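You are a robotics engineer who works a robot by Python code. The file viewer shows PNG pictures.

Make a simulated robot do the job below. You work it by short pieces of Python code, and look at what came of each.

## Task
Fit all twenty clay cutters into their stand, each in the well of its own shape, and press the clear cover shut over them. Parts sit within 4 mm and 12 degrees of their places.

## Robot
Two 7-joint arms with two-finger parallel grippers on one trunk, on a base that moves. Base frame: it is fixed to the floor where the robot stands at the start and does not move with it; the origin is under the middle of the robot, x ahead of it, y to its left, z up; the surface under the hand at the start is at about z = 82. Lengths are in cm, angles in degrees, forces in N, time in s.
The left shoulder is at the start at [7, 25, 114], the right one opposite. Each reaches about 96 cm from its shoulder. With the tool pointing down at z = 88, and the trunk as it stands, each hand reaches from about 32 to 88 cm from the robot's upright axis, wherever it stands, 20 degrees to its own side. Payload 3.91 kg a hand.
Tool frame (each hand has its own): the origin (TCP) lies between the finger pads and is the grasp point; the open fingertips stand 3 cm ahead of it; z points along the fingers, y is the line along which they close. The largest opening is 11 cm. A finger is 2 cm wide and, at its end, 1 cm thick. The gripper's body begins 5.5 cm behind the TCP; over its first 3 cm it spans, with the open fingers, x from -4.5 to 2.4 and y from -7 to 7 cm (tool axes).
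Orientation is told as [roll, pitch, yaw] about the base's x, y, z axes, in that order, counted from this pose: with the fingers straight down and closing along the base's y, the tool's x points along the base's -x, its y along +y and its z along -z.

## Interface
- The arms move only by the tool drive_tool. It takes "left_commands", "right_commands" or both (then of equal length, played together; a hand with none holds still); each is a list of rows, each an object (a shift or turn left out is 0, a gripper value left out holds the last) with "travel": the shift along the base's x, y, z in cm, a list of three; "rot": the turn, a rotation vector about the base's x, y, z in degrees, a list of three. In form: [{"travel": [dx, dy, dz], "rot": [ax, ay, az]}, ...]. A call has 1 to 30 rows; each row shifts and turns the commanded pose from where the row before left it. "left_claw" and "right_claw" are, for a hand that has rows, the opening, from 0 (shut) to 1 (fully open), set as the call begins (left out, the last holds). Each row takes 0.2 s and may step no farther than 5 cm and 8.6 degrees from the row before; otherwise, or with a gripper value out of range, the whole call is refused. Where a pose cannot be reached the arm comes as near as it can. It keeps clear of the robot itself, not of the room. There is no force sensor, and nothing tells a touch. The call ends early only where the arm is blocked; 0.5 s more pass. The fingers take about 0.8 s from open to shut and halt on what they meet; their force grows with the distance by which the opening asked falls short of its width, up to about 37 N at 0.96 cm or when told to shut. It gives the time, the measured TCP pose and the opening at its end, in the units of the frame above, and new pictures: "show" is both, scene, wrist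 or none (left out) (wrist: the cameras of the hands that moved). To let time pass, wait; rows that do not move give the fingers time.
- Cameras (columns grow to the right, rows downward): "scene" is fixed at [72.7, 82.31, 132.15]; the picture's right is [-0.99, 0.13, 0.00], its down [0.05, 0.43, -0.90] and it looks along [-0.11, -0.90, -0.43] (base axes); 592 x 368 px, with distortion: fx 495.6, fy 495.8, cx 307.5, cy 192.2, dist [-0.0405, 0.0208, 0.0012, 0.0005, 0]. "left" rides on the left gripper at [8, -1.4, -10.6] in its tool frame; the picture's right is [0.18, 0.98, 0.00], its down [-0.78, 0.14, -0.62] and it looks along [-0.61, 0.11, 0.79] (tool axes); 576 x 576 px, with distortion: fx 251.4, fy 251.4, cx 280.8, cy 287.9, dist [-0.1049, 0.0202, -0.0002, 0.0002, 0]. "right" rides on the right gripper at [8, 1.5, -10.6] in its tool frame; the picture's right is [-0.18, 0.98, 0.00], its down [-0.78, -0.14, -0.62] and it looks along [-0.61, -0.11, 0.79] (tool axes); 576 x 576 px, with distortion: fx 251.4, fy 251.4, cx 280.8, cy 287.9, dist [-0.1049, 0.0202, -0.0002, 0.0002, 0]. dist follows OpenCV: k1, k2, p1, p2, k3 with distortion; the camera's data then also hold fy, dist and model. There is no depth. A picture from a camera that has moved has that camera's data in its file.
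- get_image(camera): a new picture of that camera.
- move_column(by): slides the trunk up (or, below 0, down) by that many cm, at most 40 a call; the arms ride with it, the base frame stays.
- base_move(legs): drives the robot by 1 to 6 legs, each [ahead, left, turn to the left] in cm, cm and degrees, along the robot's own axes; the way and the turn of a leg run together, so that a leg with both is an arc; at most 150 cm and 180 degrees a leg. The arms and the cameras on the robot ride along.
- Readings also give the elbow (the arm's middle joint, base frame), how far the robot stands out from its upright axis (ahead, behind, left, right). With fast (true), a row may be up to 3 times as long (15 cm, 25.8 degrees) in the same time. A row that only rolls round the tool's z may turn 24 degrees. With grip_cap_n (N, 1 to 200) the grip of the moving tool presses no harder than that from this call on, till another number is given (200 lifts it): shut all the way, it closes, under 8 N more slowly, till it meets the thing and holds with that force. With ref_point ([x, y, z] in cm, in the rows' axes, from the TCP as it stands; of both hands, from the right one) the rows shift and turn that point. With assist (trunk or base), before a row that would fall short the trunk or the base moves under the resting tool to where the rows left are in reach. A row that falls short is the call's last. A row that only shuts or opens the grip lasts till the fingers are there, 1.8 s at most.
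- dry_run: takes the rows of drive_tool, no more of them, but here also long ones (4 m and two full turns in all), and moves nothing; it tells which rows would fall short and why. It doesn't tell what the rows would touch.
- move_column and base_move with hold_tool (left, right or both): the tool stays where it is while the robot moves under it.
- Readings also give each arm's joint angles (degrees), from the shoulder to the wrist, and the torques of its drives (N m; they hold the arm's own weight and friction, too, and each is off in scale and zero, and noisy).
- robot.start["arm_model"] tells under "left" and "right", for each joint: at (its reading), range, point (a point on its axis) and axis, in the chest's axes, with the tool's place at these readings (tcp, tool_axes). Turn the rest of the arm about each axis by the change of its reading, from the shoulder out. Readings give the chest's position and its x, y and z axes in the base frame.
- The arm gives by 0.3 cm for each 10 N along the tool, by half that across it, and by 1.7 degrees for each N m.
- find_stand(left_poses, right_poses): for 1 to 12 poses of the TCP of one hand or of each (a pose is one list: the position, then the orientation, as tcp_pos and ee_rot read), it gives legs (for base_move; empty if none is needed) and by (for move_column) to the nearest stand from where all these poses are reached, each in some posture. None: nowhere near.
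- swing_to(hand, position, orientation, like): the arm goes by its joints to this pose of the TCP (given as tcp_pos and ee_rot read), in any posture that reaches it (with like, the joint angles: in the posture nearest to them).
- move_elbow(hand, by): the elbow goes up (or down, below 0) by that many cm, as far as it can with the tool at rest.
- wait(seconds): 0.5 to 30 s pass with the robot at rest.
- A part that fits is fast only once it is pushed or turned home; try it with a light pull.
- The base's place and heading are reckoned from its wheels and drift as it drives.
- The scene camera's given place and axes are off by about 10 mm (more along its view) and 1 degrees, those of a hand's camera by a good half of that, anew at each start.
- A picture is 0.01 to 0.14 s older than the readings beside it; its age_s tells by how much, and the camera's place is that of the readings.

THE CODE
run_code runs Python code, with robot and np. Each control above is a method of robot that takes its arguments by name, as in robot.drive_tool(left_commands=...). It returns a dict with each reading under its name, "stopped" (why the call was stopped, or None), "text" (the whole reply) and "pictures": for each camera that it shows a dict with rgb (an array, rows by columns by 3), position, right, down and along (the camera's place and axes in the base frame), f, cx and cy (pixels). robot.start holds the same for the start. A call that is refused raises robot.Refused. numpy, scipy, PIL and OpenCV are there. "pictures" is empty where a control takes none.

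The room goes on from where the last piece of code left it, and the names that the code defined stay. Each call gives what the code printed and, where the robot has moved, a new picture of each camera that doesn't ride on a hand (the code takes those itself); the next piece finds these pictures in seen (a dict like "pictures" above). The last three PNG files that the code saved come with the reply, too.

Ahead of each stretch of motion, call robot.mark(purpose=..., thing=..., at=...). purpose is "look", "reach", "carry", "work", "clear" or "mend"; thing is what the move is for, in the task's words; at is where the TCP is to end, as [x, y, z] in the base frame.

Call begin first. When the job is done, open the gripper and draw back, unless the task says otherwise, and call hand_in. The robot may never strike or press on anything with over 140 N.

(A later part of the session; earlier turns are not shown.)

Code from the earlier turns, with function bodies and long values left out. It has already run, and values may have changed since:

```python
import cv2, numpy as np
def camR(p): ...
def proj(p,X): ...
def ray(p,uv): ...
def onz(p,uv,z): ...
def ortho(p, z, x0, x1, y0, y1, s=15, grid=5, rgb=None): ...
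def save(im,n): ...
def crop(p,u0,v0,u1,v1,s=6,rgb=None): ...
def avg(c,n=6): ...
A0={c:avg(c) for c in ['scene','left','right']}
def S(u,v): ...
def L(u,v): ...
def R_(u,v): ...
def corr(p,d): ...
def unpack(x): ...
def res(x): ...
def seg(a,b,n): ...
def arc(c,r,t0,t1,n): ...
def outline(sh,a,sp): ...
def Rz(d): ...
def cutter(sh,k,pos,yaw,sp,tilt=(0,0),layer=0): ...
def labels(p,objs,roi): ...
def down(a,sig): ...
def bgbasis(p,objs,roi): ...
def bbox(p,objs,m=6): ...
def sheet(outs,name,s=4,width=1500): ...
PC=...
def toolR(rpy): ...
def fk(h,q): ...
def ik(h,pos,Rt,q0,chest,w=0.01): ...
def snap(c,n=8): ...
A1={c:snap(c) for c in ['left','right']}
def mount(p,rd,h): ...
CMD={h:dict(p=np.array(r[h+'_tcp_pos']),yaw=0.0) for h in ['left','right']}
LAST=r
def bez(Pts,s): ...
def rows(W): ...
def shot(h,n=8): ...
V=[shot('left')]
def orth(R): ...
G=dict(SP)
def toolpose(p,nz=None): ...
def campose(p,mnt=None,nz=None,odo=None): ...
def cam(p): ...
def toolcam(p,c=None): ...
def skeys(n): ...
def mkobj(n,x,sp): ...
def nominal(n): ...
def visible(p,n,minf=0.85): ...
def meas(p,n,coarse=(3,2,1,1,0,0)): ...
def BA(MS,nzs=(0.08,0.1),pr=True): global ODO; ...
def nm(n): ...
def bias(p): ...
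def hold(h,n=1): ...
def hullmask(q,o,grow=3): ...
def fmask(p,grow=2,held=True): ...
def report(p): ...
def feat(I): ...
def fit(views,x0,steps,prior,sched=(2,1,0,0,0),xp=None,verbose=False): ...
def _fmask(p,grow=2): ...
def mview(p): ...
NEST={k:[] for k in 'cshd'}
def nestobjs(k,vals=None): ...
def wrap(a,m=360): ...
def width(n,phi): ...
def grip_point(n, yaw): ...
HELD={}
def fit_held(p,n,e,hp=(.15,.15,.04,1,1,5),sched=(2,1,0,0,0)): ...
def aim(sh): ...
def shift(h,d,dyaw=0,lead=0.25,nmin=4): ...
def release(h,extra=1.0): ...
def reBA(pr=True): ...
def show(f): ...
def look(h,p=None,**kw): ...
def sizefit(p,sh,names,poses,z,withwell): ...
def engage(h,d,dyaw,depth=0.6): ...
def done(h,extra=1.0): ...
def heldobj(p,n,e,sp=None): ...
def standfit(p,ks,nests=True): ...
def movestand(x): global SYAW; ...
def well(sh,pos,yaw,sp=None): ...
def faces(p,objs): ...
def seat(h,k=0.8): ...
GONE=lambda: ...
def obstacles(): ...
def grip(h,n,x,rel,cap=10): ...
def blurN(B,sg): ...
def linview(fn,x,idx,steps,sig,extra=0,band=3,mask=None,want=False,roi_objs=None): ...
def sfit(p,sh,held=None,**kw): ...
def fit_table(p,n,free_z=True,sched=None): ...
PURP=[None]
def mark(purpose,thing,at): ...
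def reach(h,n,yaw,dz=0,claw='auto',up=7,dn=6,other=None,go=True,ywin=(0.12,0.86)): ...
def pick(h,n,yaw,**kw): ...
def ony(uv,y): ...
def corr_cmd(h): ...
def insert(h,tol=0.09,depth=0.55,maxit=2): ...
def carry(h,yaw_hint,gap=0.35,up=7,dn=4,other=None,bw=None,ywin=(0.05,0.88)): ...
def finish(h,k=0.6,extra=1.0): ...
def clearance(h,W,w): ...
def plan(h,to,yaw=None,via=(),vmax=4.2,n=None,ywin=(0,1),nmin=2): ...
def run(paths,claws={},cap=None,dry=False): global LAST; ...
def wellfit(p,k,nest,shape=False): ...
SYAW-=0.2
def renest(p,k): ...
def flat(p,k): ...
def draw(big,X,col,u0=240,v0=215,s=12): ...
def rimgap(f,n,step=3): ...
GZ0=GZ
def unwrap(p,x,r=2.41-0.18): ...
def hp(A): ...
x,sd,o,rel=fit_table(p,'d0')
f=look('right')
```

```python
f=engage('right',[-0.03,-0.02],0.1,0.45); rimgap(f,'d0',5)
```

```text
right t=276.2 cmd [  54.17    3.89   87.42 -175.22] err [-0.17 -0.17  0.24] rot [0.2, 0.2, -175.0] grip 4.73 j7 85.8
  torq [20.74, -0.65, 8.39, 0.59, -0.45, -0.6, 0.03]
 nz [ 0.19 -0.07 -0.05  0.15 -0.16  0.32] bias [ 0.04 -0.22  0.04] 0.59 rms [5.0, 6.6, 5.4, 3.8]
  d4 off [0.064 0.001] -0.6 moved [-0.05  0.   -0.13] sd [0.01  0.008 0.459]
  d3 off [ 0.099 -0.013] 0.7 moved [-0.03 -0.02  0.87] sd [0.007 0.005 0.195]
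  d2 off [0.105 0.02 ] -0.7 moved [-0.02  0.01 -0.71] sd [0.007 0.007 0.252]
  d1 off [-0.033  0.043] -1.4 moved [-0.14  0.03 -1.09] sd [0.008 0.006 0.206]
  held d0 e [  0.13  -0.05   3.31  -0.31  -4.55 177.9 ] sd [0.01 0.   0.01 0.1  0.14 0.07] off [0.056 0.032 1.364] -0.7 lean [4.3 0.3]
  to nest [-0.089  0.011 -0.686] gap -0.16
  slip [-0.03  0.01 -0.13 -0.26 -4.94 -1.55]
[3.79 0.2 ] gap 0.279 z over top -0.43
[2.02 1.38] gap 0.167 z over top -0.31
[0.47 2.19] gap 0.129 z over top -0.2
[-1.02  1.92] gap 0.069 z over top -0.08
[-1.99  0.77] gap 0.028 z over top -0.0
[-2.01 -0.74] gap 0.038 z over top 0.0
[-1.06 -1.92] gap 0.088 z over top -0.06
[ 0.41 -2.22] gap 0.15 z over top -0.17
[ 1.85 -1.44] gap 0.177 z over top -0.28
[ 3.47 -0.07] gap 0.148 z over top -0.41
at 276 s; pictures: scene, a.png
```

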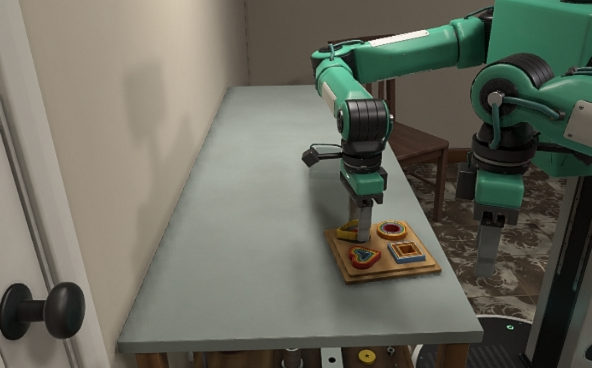

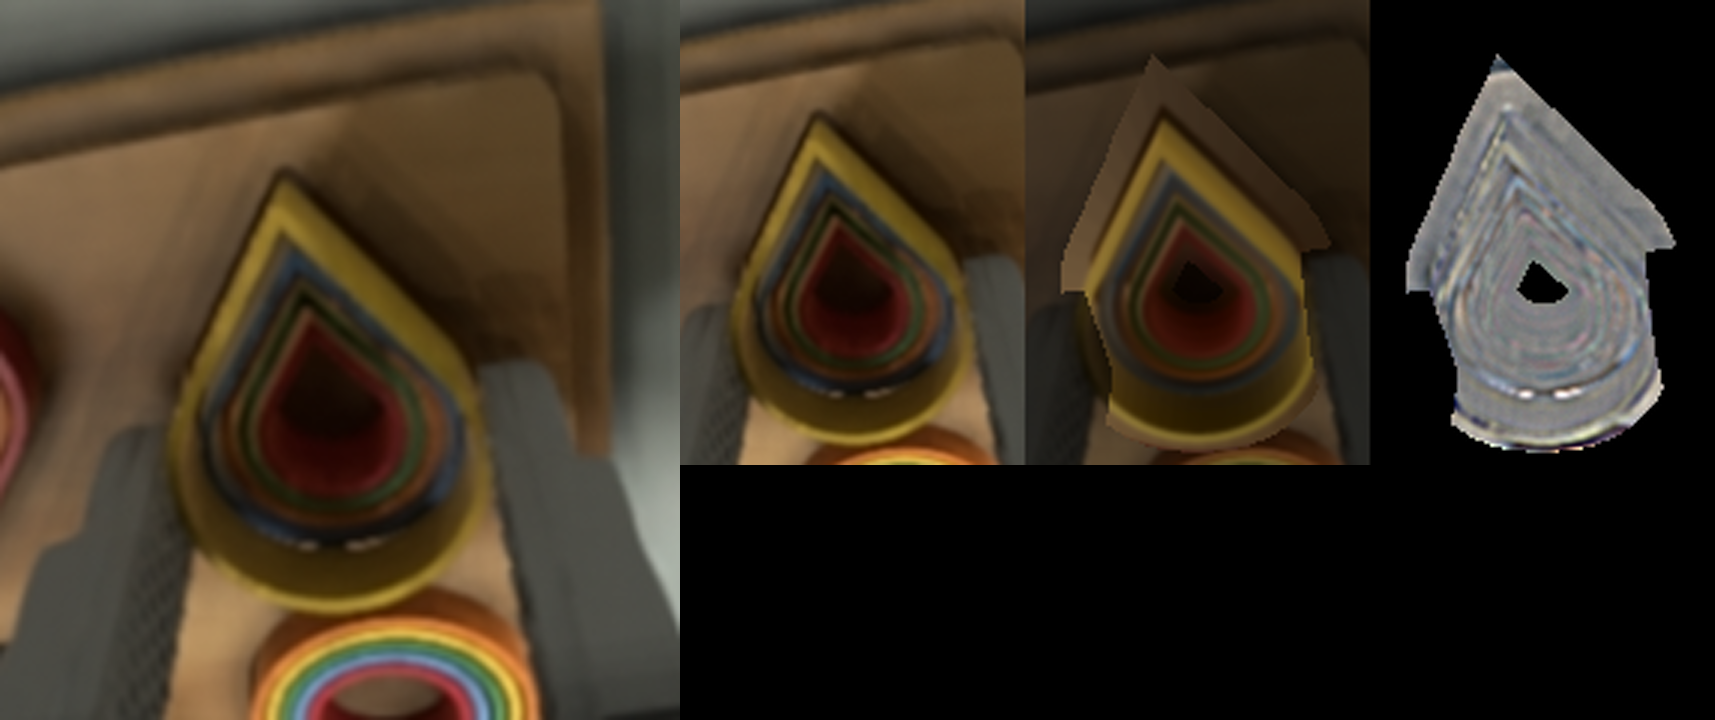

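```python
HELD['right']['e']=f['e']; NEST['d'][-1][1:]=list(f['nest'][-1])
c=CMD['right']; mark('mend',nm('d0'),c['p']+[-0.1,0,0.3])
W=np.array([np.r_[c['p']+d,c['yaw']] for d in ([0,0,0],[0,0,0.2],[-0.04,0,0.3],[-0.1,0,0.3])])
run({'right':W}); print(LAST['right_joint torques'])
f=look('right',layer=0,hp=(.1,.04,.1,.3,3,2)); rimgap(f,'d0',5)
```

```text
right t=277.0 cmd [  54.07    3.89   87.72 -175.22] err [-0.07 -0.12 -0.07] rot [0.2, 0.3, -175.1] grip 4.72 j7 86.1
[22.6, 0.28, 10.6, 0.69, -0.22, -0.19, -0.04]
 nz [ 0.09 -0.13 -0.12  0.02 -0.12  0.36] bias [ 0.1  -0.19 -0.19] 0.55 rms [5.2, 6.9, 5.4, 3.8]
  d4 off [0.055 0.001] -0.2 moved [-0.06  0.    0.27] sd [0.01  0.007 0.482]
  d3 off [ 0.095 -0.003] 0.7 moved [-0.04 -0.01  0.89] sd [0.008 0.005 0.255]
  d2 off [0.07  0.008] -0.6 moved [-0.05 -0.   -0.59] sd [0.006 0.005 0.164]
  d1 off [0.091 0.022] 0.2 moved [ 0.12 -0.02  1.63] sd [0.005 0.004 0.109]
  held d0 e [  0.06  -0.07   3.39  -0.22  -7.   178.16] sd [0.01 0.   0.01 0.12 0.12 0.08] off [-0.06   0.077  1.35 ] -0.5 lean [6.6 0.6]
  to nest [ 0.15  -0.055  0.739] gap -0.17
[3.54 0.28] gap 0.034 z over top -0.6
[1.77 1.45] gap 0.066 z over top -0.41
[0.22 2.25] gap 0.159 z over top -0.24
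[-1.26  1.99] gap 0.246 z over top -0.06
[-2.23  0.83] gap 0.269 z over top 0.06
[-2.24 -0.68] gap 0.236 z over top 0.08
[-1.29 -1.85] gap 0.155 z over top -0.02
[ 0.18 -2.15] gap 0.052 z over top -0.19
[ 1.61 -1.37] gap -0.022 z over top -0.36
[3.22 0.  ] gap -0.002 z over top -0.56
at 277 s; pictures: scene, a.png
```

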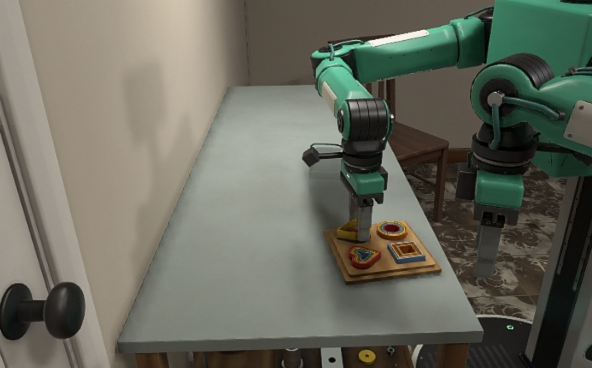

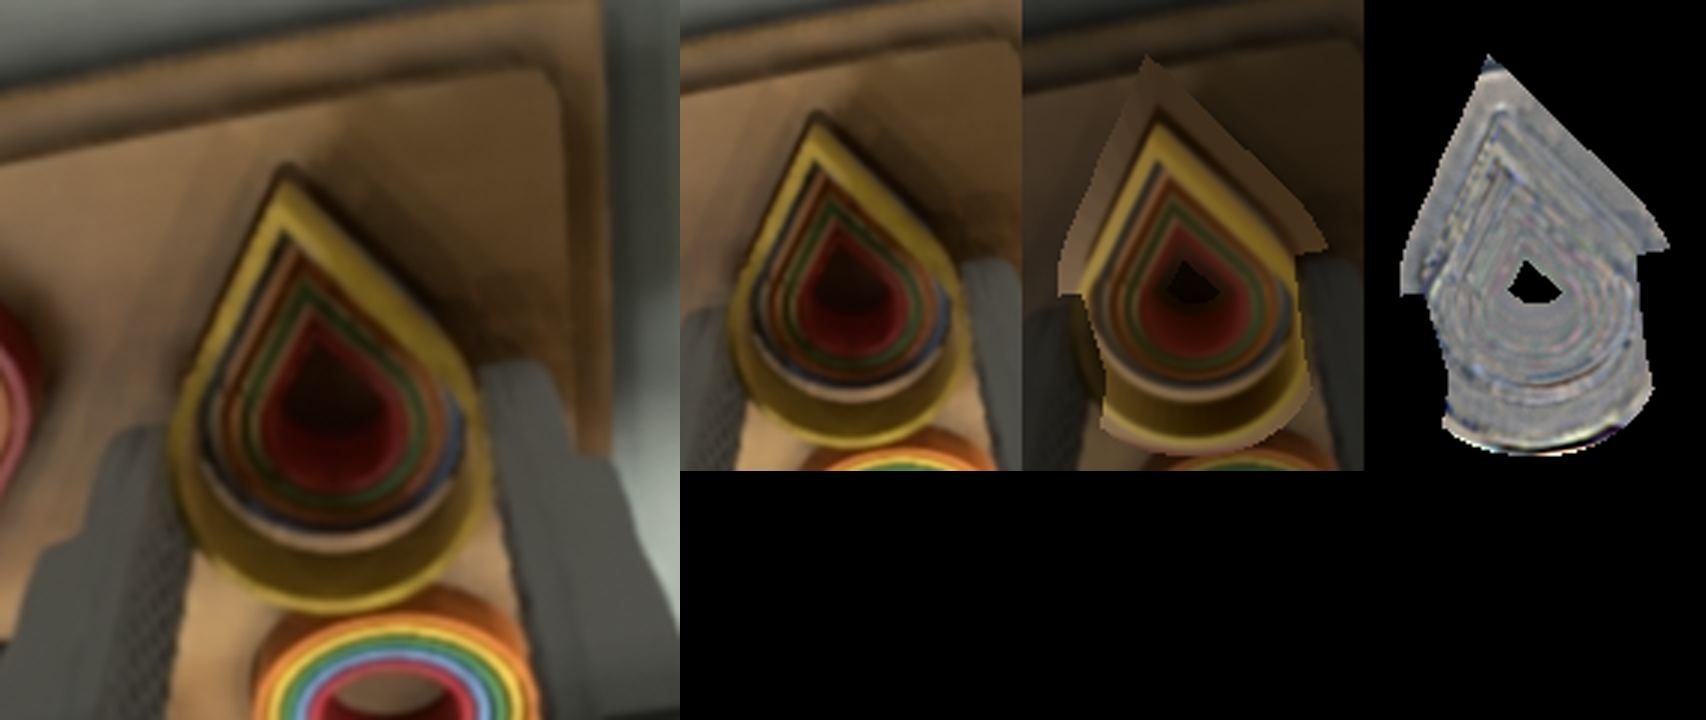

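```python
HELD['right']['e']=f['e']; NEST['d'][-1][1:]=list(f['nest'][-1])
mark('carry',nm('d0'),CMD['right']['p']+[0,0,-0.9])
shift('right',[0.02,-0.04,-0.52],0.2,lead=0.3)
f=look('right',layer=0,hp=(.1,.04,.1,.3,3,2)); rimgap(f,'d0',5)
```

```text
right t=278.0 cmd [  54.09    3.85   87.2  -175.02] err [-0.14 -0.12  0.01] rot [0.2, 0.3, -175.1] grip 4.72 j7 86.0
  torq [22.02, 0.1, 10.11, 1.09, -0.29, -0.29, -0.07]
 nz [ 0.2   0.05 -0.14 -0.   -0.17  0.2 ] bias [ 0.06 -0.21 -0.04] 0.37 rms [4.6, 6.2, 5.1, 3.7]
  d4 off [0.075 0.014] -0.5 moved [-0.04  0.01 -0.02] sd [0.007 0.007 0.418]
  d3 off [0.112 0.001] 0.4 moved [-0.02 -0.    0.55] sd [0.008 0.006 0.311]
  d2 off [ 0.083 -0.001] -0.0 moved [-0.04 -0.01  0.  ] sd [0.007 0.006 0.241]
  d1 off [ 0.028 -0.014] 0.8 moved [-0.06 -0.04  0.61] sd [0.007 0.005 0.177]
  held d0 e [  0.12  -0.05   3.3   -0.    -5.4  177.65] sd [0.01 0.   0.01 0.13 0.17 0.07] off [-0.014  0.001  1.069] -1.0 lean [4.9 0.7]
  to nest [ 0.042 -0.015  1.839] gap -0.45
[3.66 0.21] gap 0.175 z over top -0.77
[1.9  1.39] gap 0.077 z over top -0.64
[0.34 2.21] gap 0.129 z over top -0.51
[-1.14  1.96] gap 0.156 z over top -0.38
[-2.12  0.81] gap 0.162 z over top -0.28
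[-2.14 -0.7 ] gap 0.151 z over top -0.26
[-1.2  -1.89] gap 0.131 z over top -0.33
[ 0.27 -2.19] gap 0.104 z over top -0.45
[ 1.71 -1.43] gap 0.09 z over top -0.59
[ 3.33 -0.06] gap 0.153 z over top -0.74
at 278 s; pictures: scene, a.png
```

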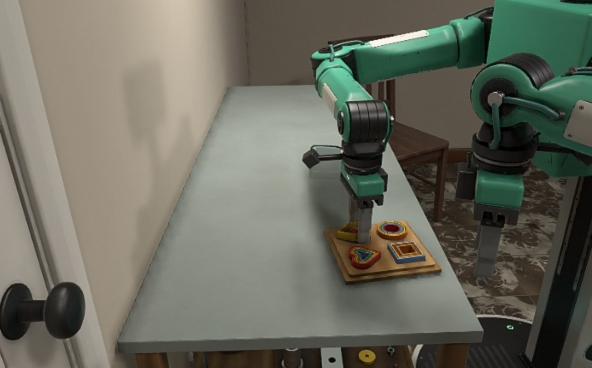

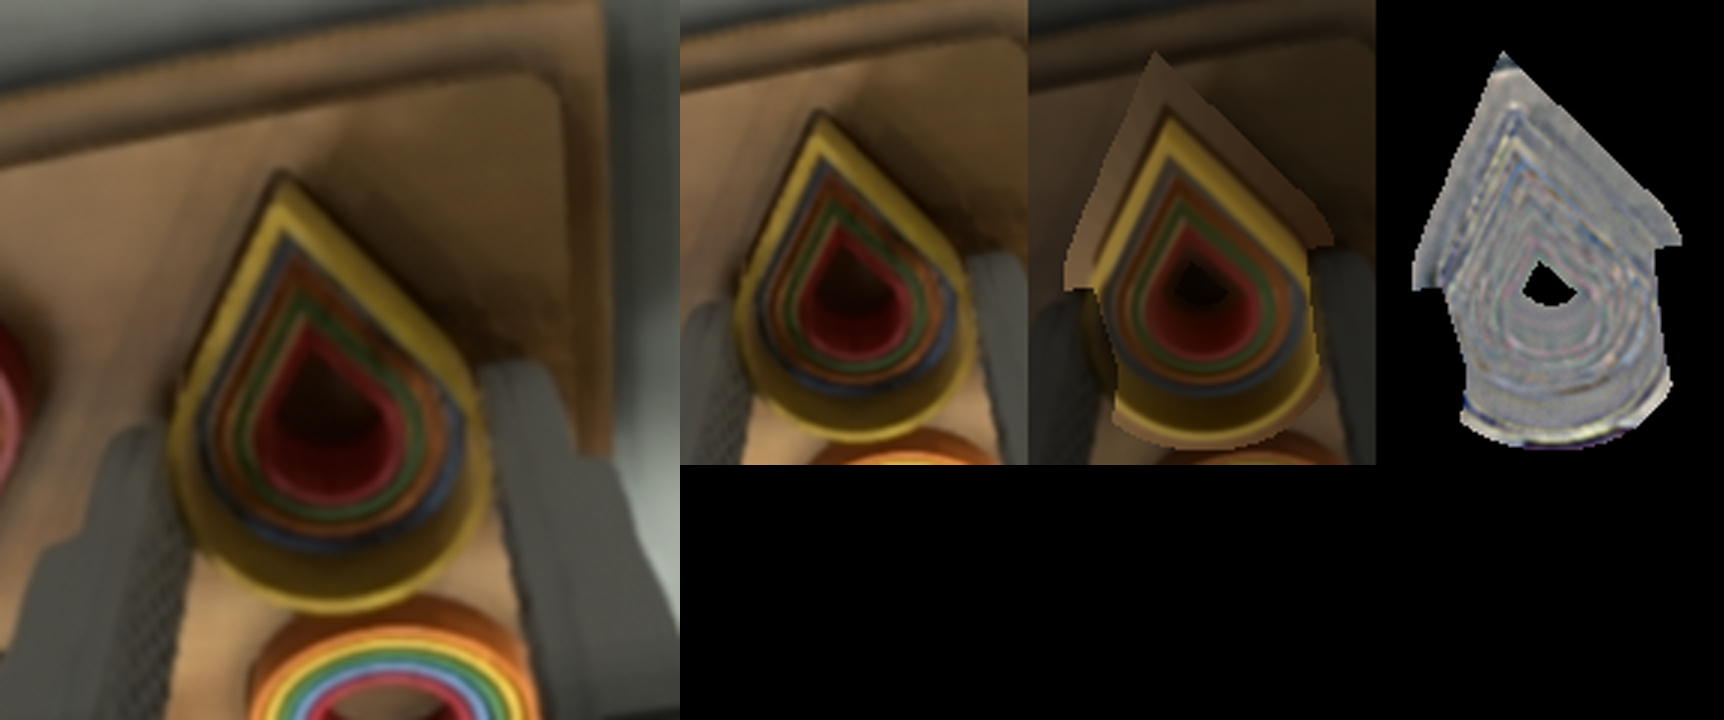

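```python
HELD['right']['e']=f['e']; t,R=toolpose(f['p'])
shift('right',[0.02,0.0,G['zw']+3.93-t[2]],0.5,lead=0.3)
f=look('right',layer=0,hp=(.1,.04,.1,.3,3,2)); rimgap(f,'d0',5)
```

```text
right t=279.2 cmd [  54.11    3.85   86.76 -174.52] err [-0.14 -0.12 -0.14] rot [0.3, 0.1, -174.5] grip 4.72 j7 85.3
  torq [22.24, -0.54, 10.19, 0.43, -0.33, -0.25, -0.04]
 nz [ 0.08 -0.09 -0.15  0.06 -0.15  0.27] bias [ 0.13 -0.27 -0.06] 0.37 rms [4.7, 5.8, 5.7, 3.8]
  d4 off [0.071 0.005] -0.2 moved [-0.04  0.    0.26] sd [0.007 0.007 0.489]
  d3 off [0.109 0.   ] 0.6 moved [-0.02 -0.    0.73] sd [0.008 0.006 0.322]
  d2 off [0.076 0.02 ] -0.5 moved [-0.05  0.01 -0.45] sd [0.006 0.006 0.248]
  d1 off [ 0.043 -0.015] 0.3 moved [-0.05 -0.04  0.07] sd [0.006 0.005 0.158]
  held d0 e [  0.08  -0.06   3.36  -0.12  -6.31 178.18] sd [0.01 0.   0.01 0.15 0.22 0.1 ] off [ 0.045 -0.054  0.547] 0.0 lean [5.9 0.8]
  to nest [-0.002  0.039  0.271] gap -0.97
[3.69 0.22] gap 0.188 z over top -1.36
[1.91 1.37] gap 0.077 z over top -1.19
[0.35 2.16] gap 0.082 z over top -1.04
[-1.13  1.88] gap 0.084 z over top -0.88
[-2.09  0.72] gap 0.097 z over top -0.77
[-2.08 -0.8 ] gap 0.122 z over top -0.75
[-1.12 -1.96] gap 0.149 z over top -0.83
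[ 0.36 -2.24] gap 0.159 z over top -0.98
[ 1.77 -1.45] gap 0.148 z over top -1.14
[ 3.37 -0.06] gap 0.152 z over top -1.32
at 279 s; pictures: scene, a.png
```

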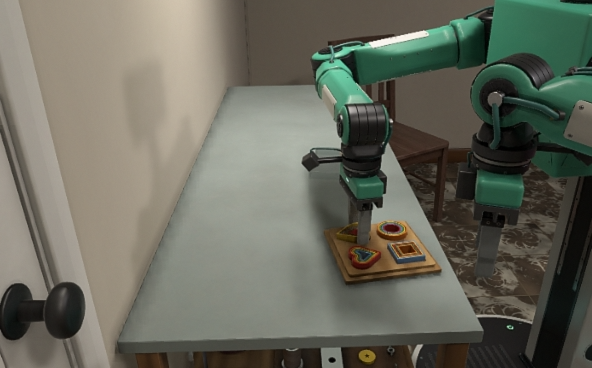

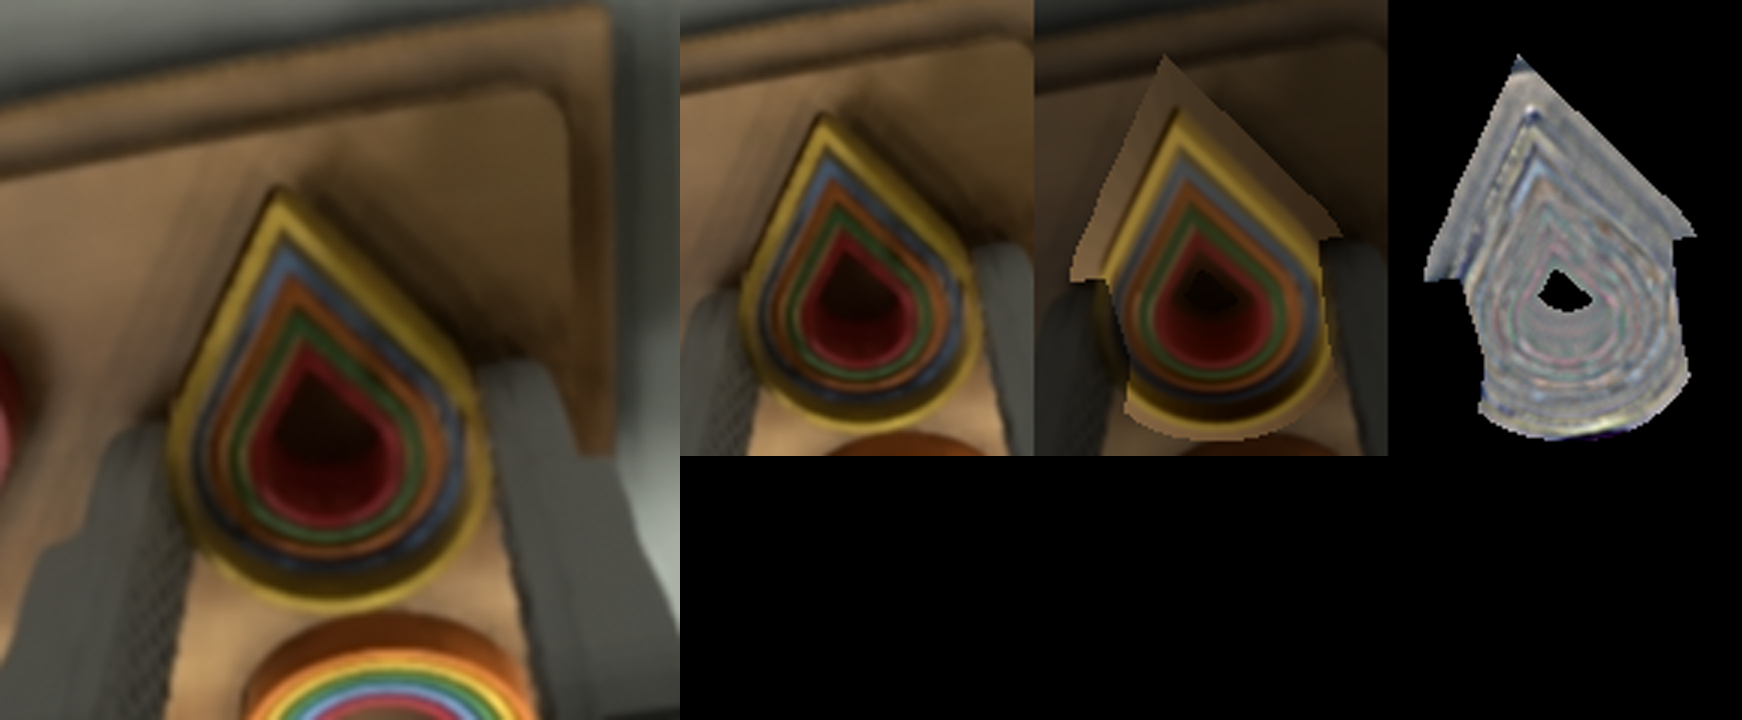

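```python
g=done('right',1.0); x=flat(V[-1],'d')
save(crop(V[-1],150,130,400,350,4),'b.png')
```

```text
right t=279.8 cmd [  54.11    3.85   86.76 -174.52] err [-0.15 -0.15 -0.13] rot [-0.1, 0.1, -174.5] grip 5.73 j7 85.3
 nz [ 0.12 -0.19 -0.2   0.   -0.16  0.29] bias [ 0.13 -0.32 -0.08] 0.32 rms [4.3, 5.9, 3.8]
  d4 off [0.071 0.01 ] -0.5 moved [-0.04  0.01 -0.06] sd [0.007 0.007 0.478]
  d3 off [ 0.101 -0.003] 0.5 moved [-0.03 -0.01  0.65] sd [0.007 0.006 0.324]
  d2 off [0.073 0.018] -0.4 moved [-0.05  0.01 -0.35] sd [0.005 0.005 0.2  ]
  d1 off [ 0.038 -0.012] 0.2 moved [-0.05 -0.03 -0.05] sd [0.005 0.004 0.148]
  d0 off [-0.017 -0.042] -0.0 moved [-0.06  0.01 -0.06] sd [0.004 0.004 0.128]
  flat? d0 off [-0.01 -0.05  0.  ] tilt [-0.3 -0.5] rms 4.3
at 280 s; pictures: scene, a.png, c.png, b.png
```

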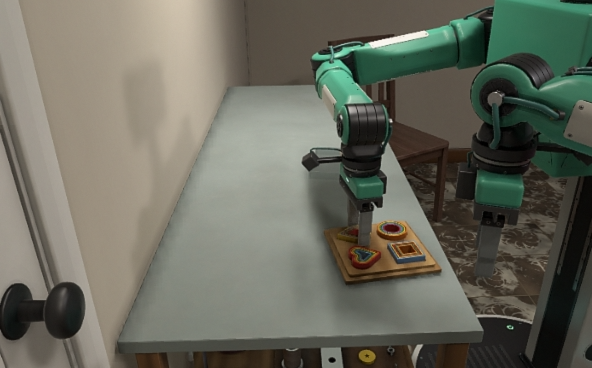

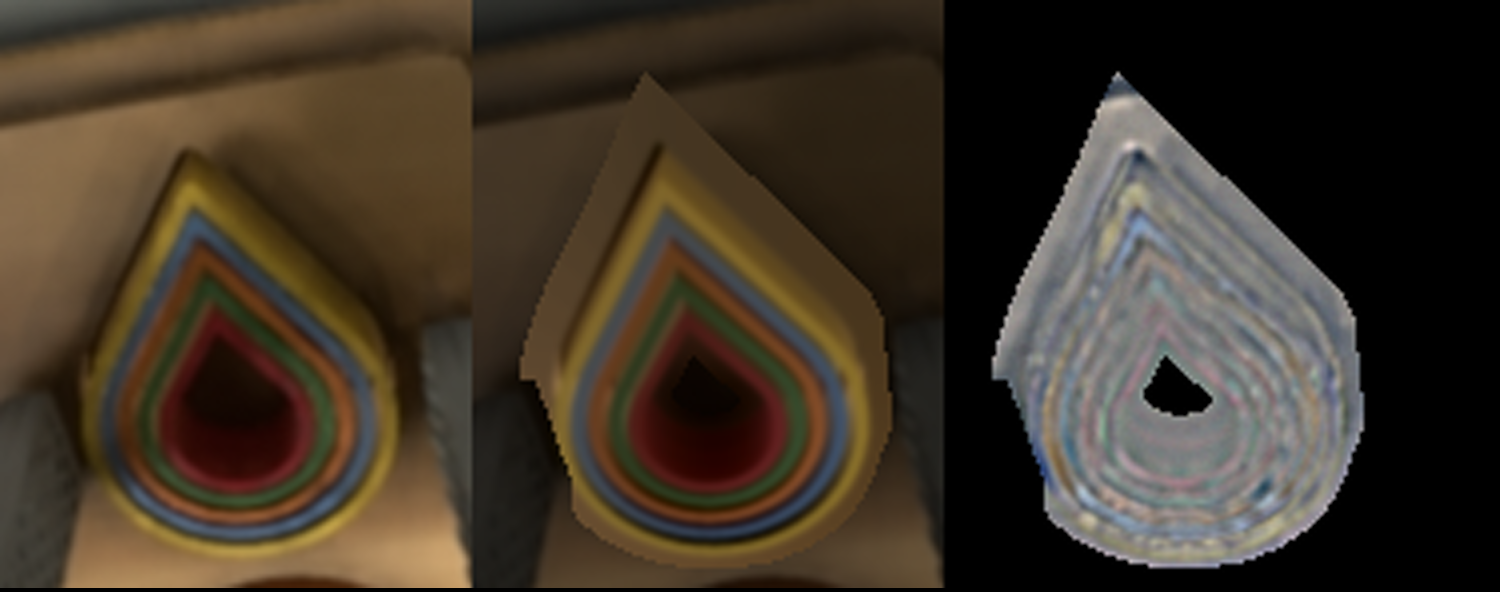

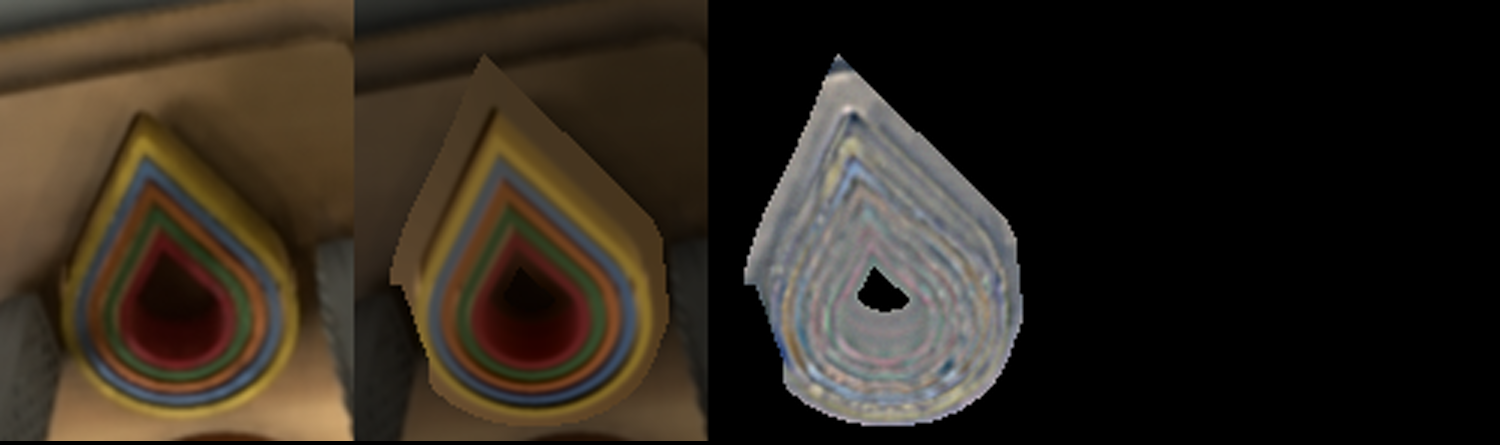

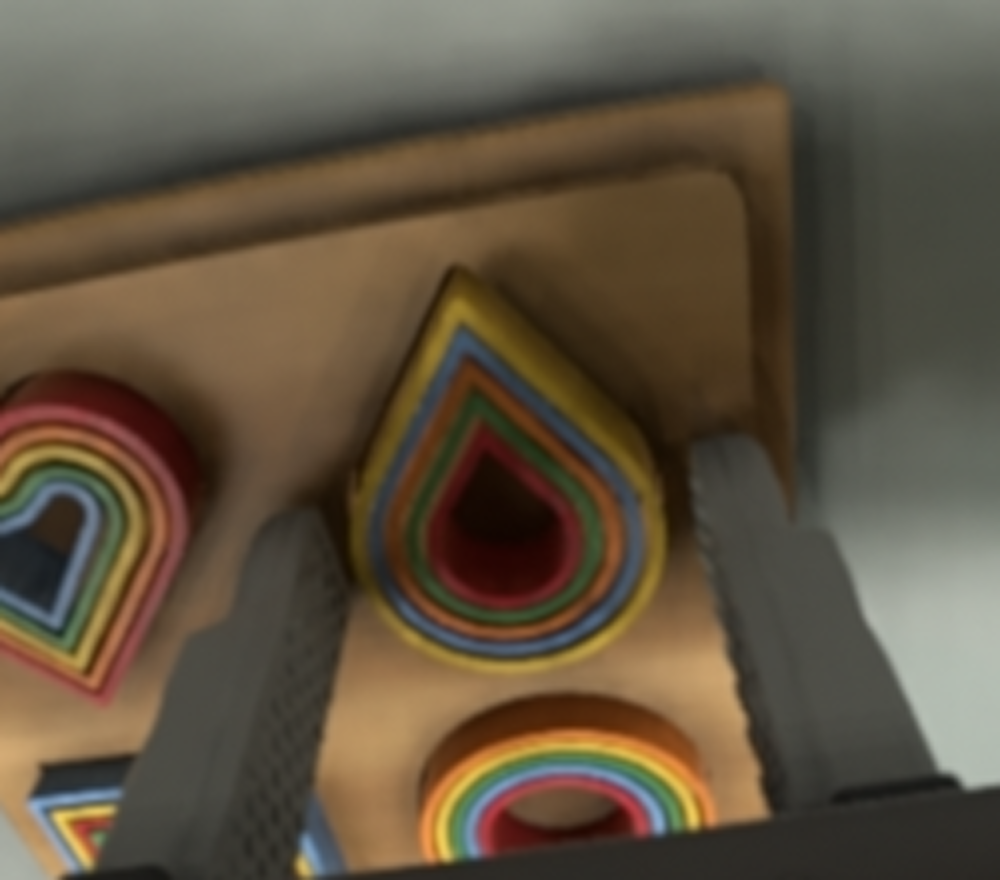

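```python
for i in range(78,len(V)):
    v=V[i]; print(i,v['cam'],v['cmd']['p'].round(1),round(v['cmd']['yaw']),v['w'],np.round(v.get('nz',np.zeros(1)),2))
print(SYAW)
```

```text
78 left [54.4  3.8 88.1] 0 4.16 [ 0.09 -0.05 -0.    0.05 -0.07  0.18]
79 left [54.4  3.8 87.4] 0 4.16 [-0.04  0.04 -0.03  0.05 -0.06  0.18]
80 left [54.4  3.8 86.8] 0 5.17 [ 0.05  0.03  0.04 -0.06 -0.08  0.12]
81 left [68.5 14.  85.5] 2 7.05 [0.]
82 left [47.8  3.2 88.2] 2 5.6 [ 0.17 -0.04  0.04 -0.04 -0.18  0.12]
83 left [47.8  3.3 87.3] 2 5.6 [-0.03 -0.03  0.06 -0.11 -0.29  0.02]
84 left [47.8  3.3 86.6] 2 5.6 [ 0.04 -0.07  0.05 -0.07 -0.18  0.09]
85 left [47.8  3.3 86.6] 2 6.63 [ 0.1  -0.13 -0.03 -0.09 -0.16  0.15]
86 left [83.7 -4.5 85.5] 6 6.63 [0.]
87 left [47.1 10.8 88.3] 4 4.56 [ 0.04  0.03 -0.04 -0.13  0.06  0.08]
88 left [47.1 10.8 88.2] 4 4.56 [ 0.06 -0.1  -0.18 -0.05  0.11 -0.07]
89 left [47.1 10.9 87.4] 4 4.56 [-0.01  0.03  0.   -0.13 -0.03 -0.04]
90 left [47.1 10.9 86.8] 4 5.53 [ 0.06 -0.11  0.   -0.01 -0.1   0.06]
91 right [ 73.  -48.2  85.6] -39 7.38 [0.]
92 right [46.8 11.  88.5] 3 5.1 [ 0.08  0.02 -0.21 -0.19  0.11  0.17]
93 right [46.9 10.9 88.5] 4 5.1 [ 0.01  0.1  -0.16 -0.23  0.06  0.31]
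94 right [46.9 10.9 87.9] 4 5.1 [ 0.04 -0.02 -0.08 -0.13  0.07  0.17]
95 right [47. 11. 87.] 4 5.1 [ 0.21  0.02 -0.18 -0.09  0.08  0.23]
96 right [47. 11. 87.] 4 6.15 [-0.04 -0.08 -0.22 -0.08  0.05  0.26]
97 right [ 80.8 -29.6  85.6] -99 6.82 [0.]
98 right [54.5  3.8 88.6] -148 0.0 [0.]
99 right [ 74.9 -37.4  85.4] -124 7.32 [0.]
100 right [ 74.7 -36.7  85.3] -124 7.32 [0.]
101 right [54.4  3.8 88.2] -176 4.74 [ 0.08 -0.1  -0.17 -0.11 -0.13  0.19]
102 right [54.2  3.9 88.1] -175 4.74 [ 0.17 -0.17 -0.17 -0.04 -0.11  0.25]
103 right [54.2  3.9 87.4] -175 4.73 [ 0.19 -0.07 -0.05  0.15 -0.16  0.32]
104 right [54.1  3.9 87.7] -175 4.72 [ 0.09 -0.13 -0.12  0.02 -0.12  0.36]
105 right [54.1  3.8 87.2] -175 4.72 [ 0.2   0.05 -0.14 -0.   -0.17  0.2 ]
106 right [54.1  3.8 86.8] -175 4.72 [ 0.08 -0.09 -0.15  0.06 -0.15  0.27]
107 right [54.1  3.8 86.8] -175 5.73 [ 0.12 -0.19 -0.2   0.   -0.16  0.29]
4.069999999999999
at 280 s; pictures: none, as the robot has not moved
```

```python
def orthoF(p,z,C,yaw,half=10.5,s=40,rgb=None):
    # frame-aligned top view; image up=+x', left=+y'
    a=half-(np.arange(int(2*half*s))+.5)/s; X,Y=np.meshgrid(a,a,indexing='ij')
    P=np.stack([X,Y,np.zeros_like(X)],-1)@Rz(yaw).T+[C[0],C[1],z]
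    q=cam(p); uv=proj(q,P).astype(np.float32)
    dep=(P-q['position'])@q['along']; rr=np.hypot((P-q['position'])@q['right'],(P-q['position'])@q['down'])/np.maximum(dep,1e-3)
    uv[(dep<1)|(rr>2.2)]=-10
    return cv2.remap(p['rgb'] if rgb is None else rgb,uv[...,0],uv[...,1],cv2.INTER_CUBIC)
SC=np.array([51.3,7.27]); ZP=G['zw']+G['wd']
def gridF(im,half,s,vals=(-9,-8,-7,7,8,9)):
    im=im.copy()
    for v in vals:
        k=int(round((half-v)*s))
        for j in range(0,im.shape[0],20): im[k,j:j+3]=(0,255,255); im[j:j+3,k]=(0,255,255)
    return im
ims=[gridF(orthoF(V[i],ZP,SC,SYAW,10.5,30),10.5,30) for i in (82,87,92,101,98,77)]
save(np.vstack([np.hstack(ims[:3]),np.hstack(ims[3:])]),'a.png')
```

```text
at 280 s; pictures: a.png
```

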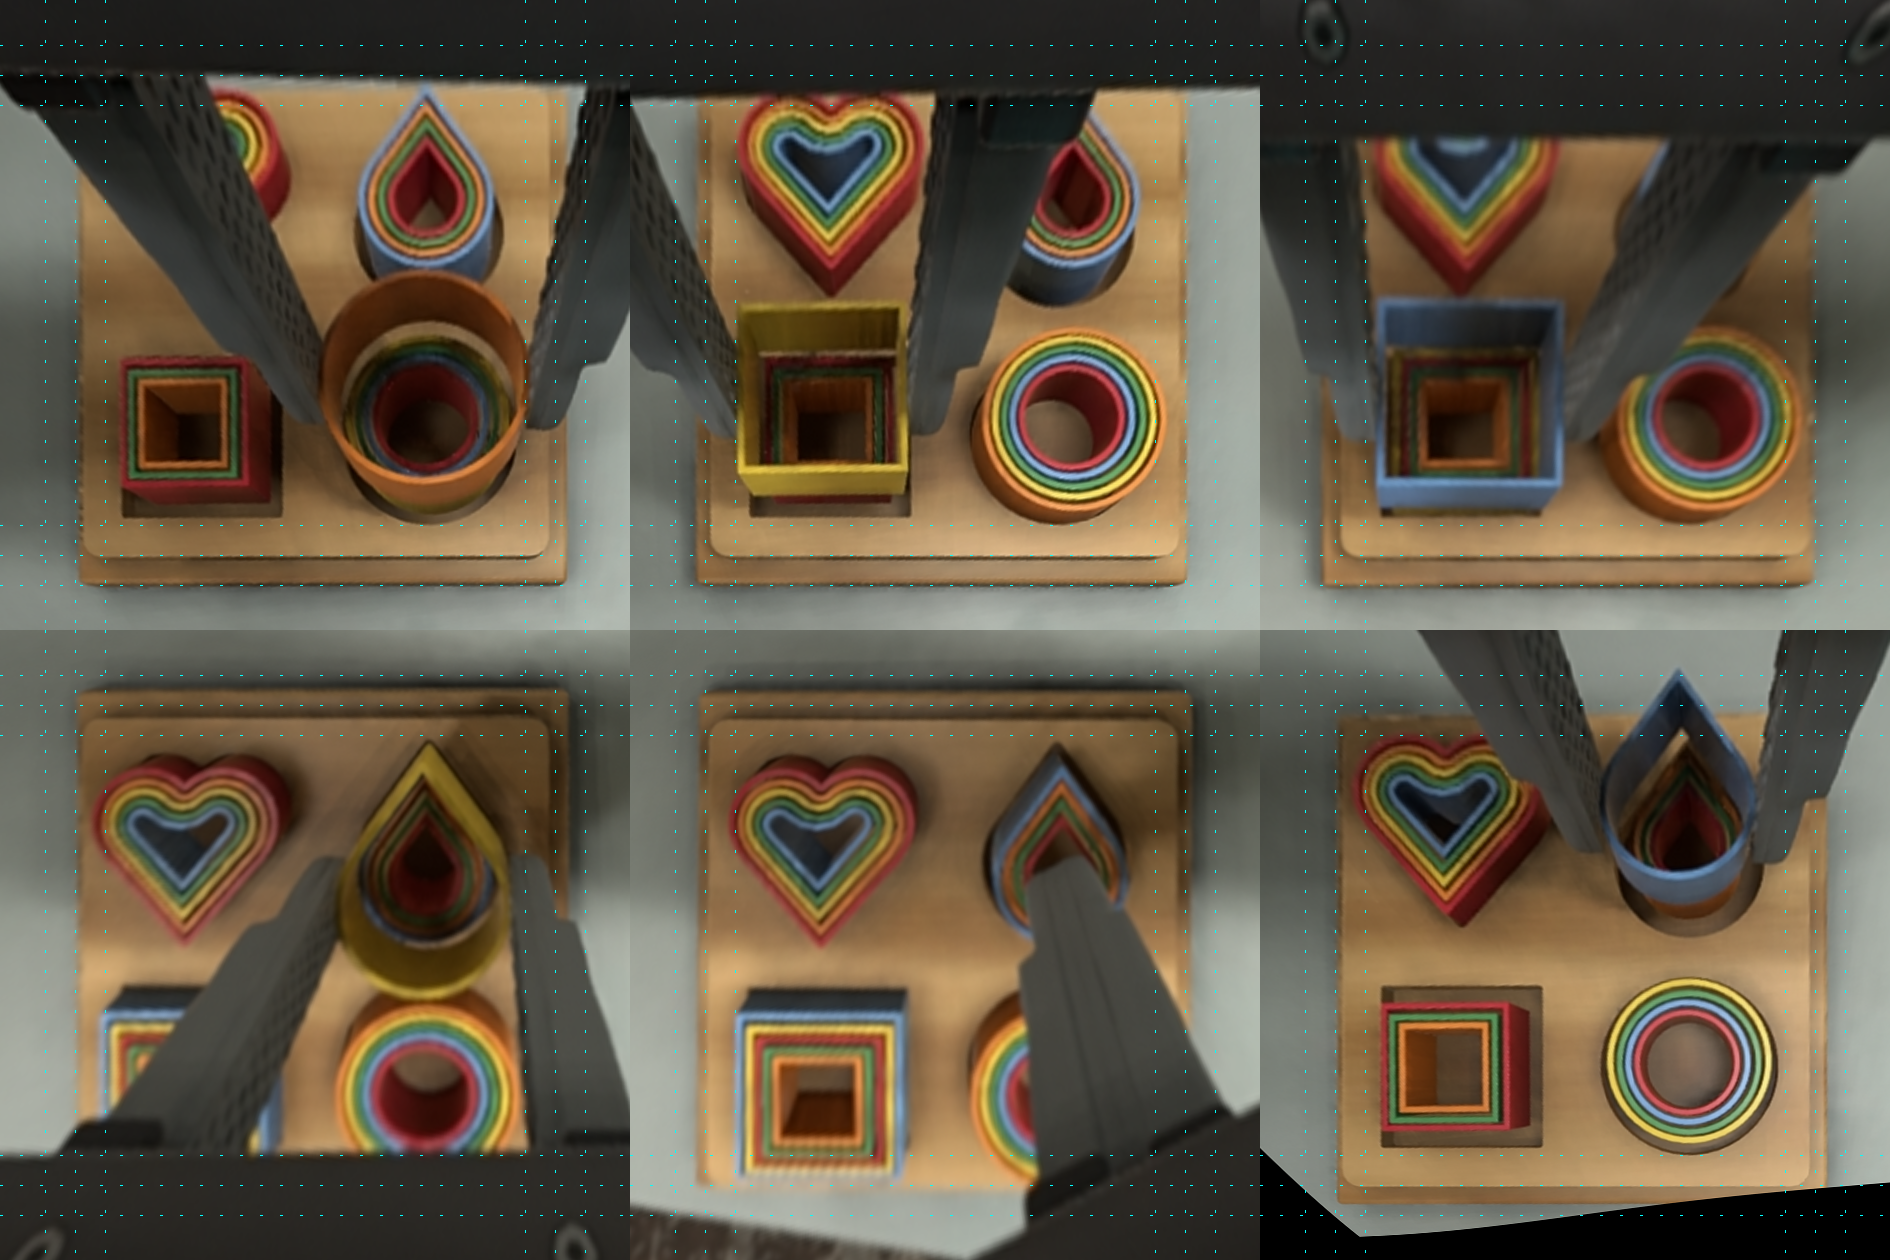

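```python
def edgeprof(p,z,C,yaw,side,a0,a1,d0,d1,step=0.02):
    # side: 0:+x 1:+y 2:-x 3:-y ; profile over distance d, averaged along a0..a1 (ccw coordinate)
    d=np.arange(d0,d1,step); a=np.arange(a0,a1,0.05); D,A=np.meshgrid(d,a,indexing='ij')
    P=np.stack([D,A,np.zeros_like(D)],-1)@Rz(yaw+90*side).T+[C[0],C[1],z]; uv=proj(cam(p),P).astype(np.float32)
    im=cv2.remap(p['rgb'].astype(np.float32),uv[...,0],uv[...,1],cv2.INTER_CUBIC)
    return d,im.mean(1)
def peak(d,I,sg):
    g=np.gradient(I.mean(-1))*sg; i=np.argmax(g[2:-2])+2; a,b,c=g[i-1:i+2]; return round(float(d[i]+0.5*(a-c)/(a-2*b+c)*(d[1]-d[0])),3),round(float(b),1)
for i,side,spans in [(82,2,[(-7,-3),(3,7)]),(84,2,[(-7,-3),(3,7)]),(87,2,[(-7,-3),(3,7)]),(89,2,[(-7,-3),(3,7)]),(92,2,[(-7,-3),(3,7)]),(95,2,[(-7,-3),(3,7)]),(101,0,[(-7,-3),(3,7)]),(105,0,[(-7,-3),(3,7)]),(107,0,[(-7,-3),(3,7)]),
   (82,3,[(-7,-5)]),(84,3,[(-7,-5)]),(77,3,[(-7,-2)]),(101,3,[(3,6.5)]),(107,3,[(3,6.5)]),(87,1,[(5,7)]),(89,1,[(5,7)]),(92,1,[(5,7)]),(95,1,[(5,7)]),(101,1,[(-6.5,-3)])]:
    print(i,side,[peak(*edgeprof(V[i],ZP,SC,SYAW,side,a0,a1,7.3,8.3),-1) for a0,a1 in spans])
ps=snap('scene',32); ps['cam']='scene'
print([ (k,type(globals()[k])) for k in('A0','A1')], A0.keys() if isinstance(A0,dict) else len(A0))
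```

```text
82 2 [(8.063, 11.9), (8.039, 23.1)]
84 2 [(8.081, 11.7), (8.055, 23.0)]
87 2 [(8.044, 16.2), (8.044, 26.9)]
89 2 [(8.047, 16.4), (8.043, 27.4)]
92 2 [(8.061, 10.4), (8.048, 12.3)]
95 2 [(8.06, 12.4), (8.052, 13.5)]
101 0 [(7.548, 4.5), (7.555, 6.2)]
105 0 [(7.565, 5.7), (7.546, 6.4)]
107 0 [(7.565, 5.6), (7.552, 6.9)]
82 3 [(7.793, 3.6)]
84 3 [(7.821, 4.5)]
77 3 [(7.815, 7.0)]
101 3 [(7.805, 3.5)]
107 3 [(7.805, 3.0)]
87 1 [(7.811, 5.8)]
89 1 [(7.803, 7.0)]
92 1 [(7.796, 3.0)]
95 1 [(7.793, 5.1)]
101 1 [(7.741, 0.4)]
[('A0', <class 'dict'>), ('A1', <class 'dict'>)] dict_keys(['scene', 'left', 'right'])
at 280 s; pictures: none, as the robot has not moved
```

```python
PLC=SC+Rz(SYAW)[:2,:2]@[-0.247,0]; PLH=7.802; print(PLC)
CC=np.array([50.3,-32.3,G['zt']+2])
cands=[]
for nme,p in [('A0'+k,A0[k]) for k in A0]+[('A1'+k,A1[k]) for k in A1]+[(f'V{i}',v) for i,v in enumerate(V)]:
    if 'cam' not in p: print(nme,'nocam',p.keys()); continue
    q=cam(p); d=CC-q['position']; dep=d@q['along']
    if dep<3: continue
    r=np.hypot(d@q['right'],d@q['down'])/dep
    if r>1.7: continue
    uv=proj(q,CC); H,W=p['rgb'].shape[:2]
    if 0<uv[0]<W and 0<uv[1]<H: print(nme,p['cam'],uv.round(),round(np.linalg.norm(d),1),p.get('old'), (fmask(p)[int(uv[1]),int(uv[0])] if p['cam']!='scene' and 'w' in p else None)); cands.append(nme)
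```

```text
[51.05362291  7.25246913]
A0scene scene [343. 161.] 126.6 True None
A0right right [178. 267.] 43.7 True True
A1right right [199. 226.] 39.0 None False
V13 left [482. 435.] 43.1 None True
V16 left [468. 412.] 34.2 None True
V49 right [265. 389.] 31.2 None True
V50 right [264. 415.] 29.6 None True
V70 left [165. 492.] 69.1 None True
V97 right [  9. 376.] 37.3 None False
V98 right [534. 372.] 43.8 None False
V99 right [ 68. 383.] 32.9 None False
V100 right [ 74. 387.] 32.5 None False
at 280 s; pictures: none, as the robot has not moved
```

```python
save(crop(A1['right'],100,130,300,320,6),'a.png')
save(crop(A0['scene'],298,135,388,190,14),'b.png')
save(np.hstack([crop(V[98],440,280,576,460,4),crop(V[100],0,280,136,460,4),crop(V[24],0,0,576,576,1.25)[:720,:720] if False else crop(V[97],0,280,136,460,4)]),'c.png')
```

```text
at 280 s; pictures: a.png, b.png, c.png
```

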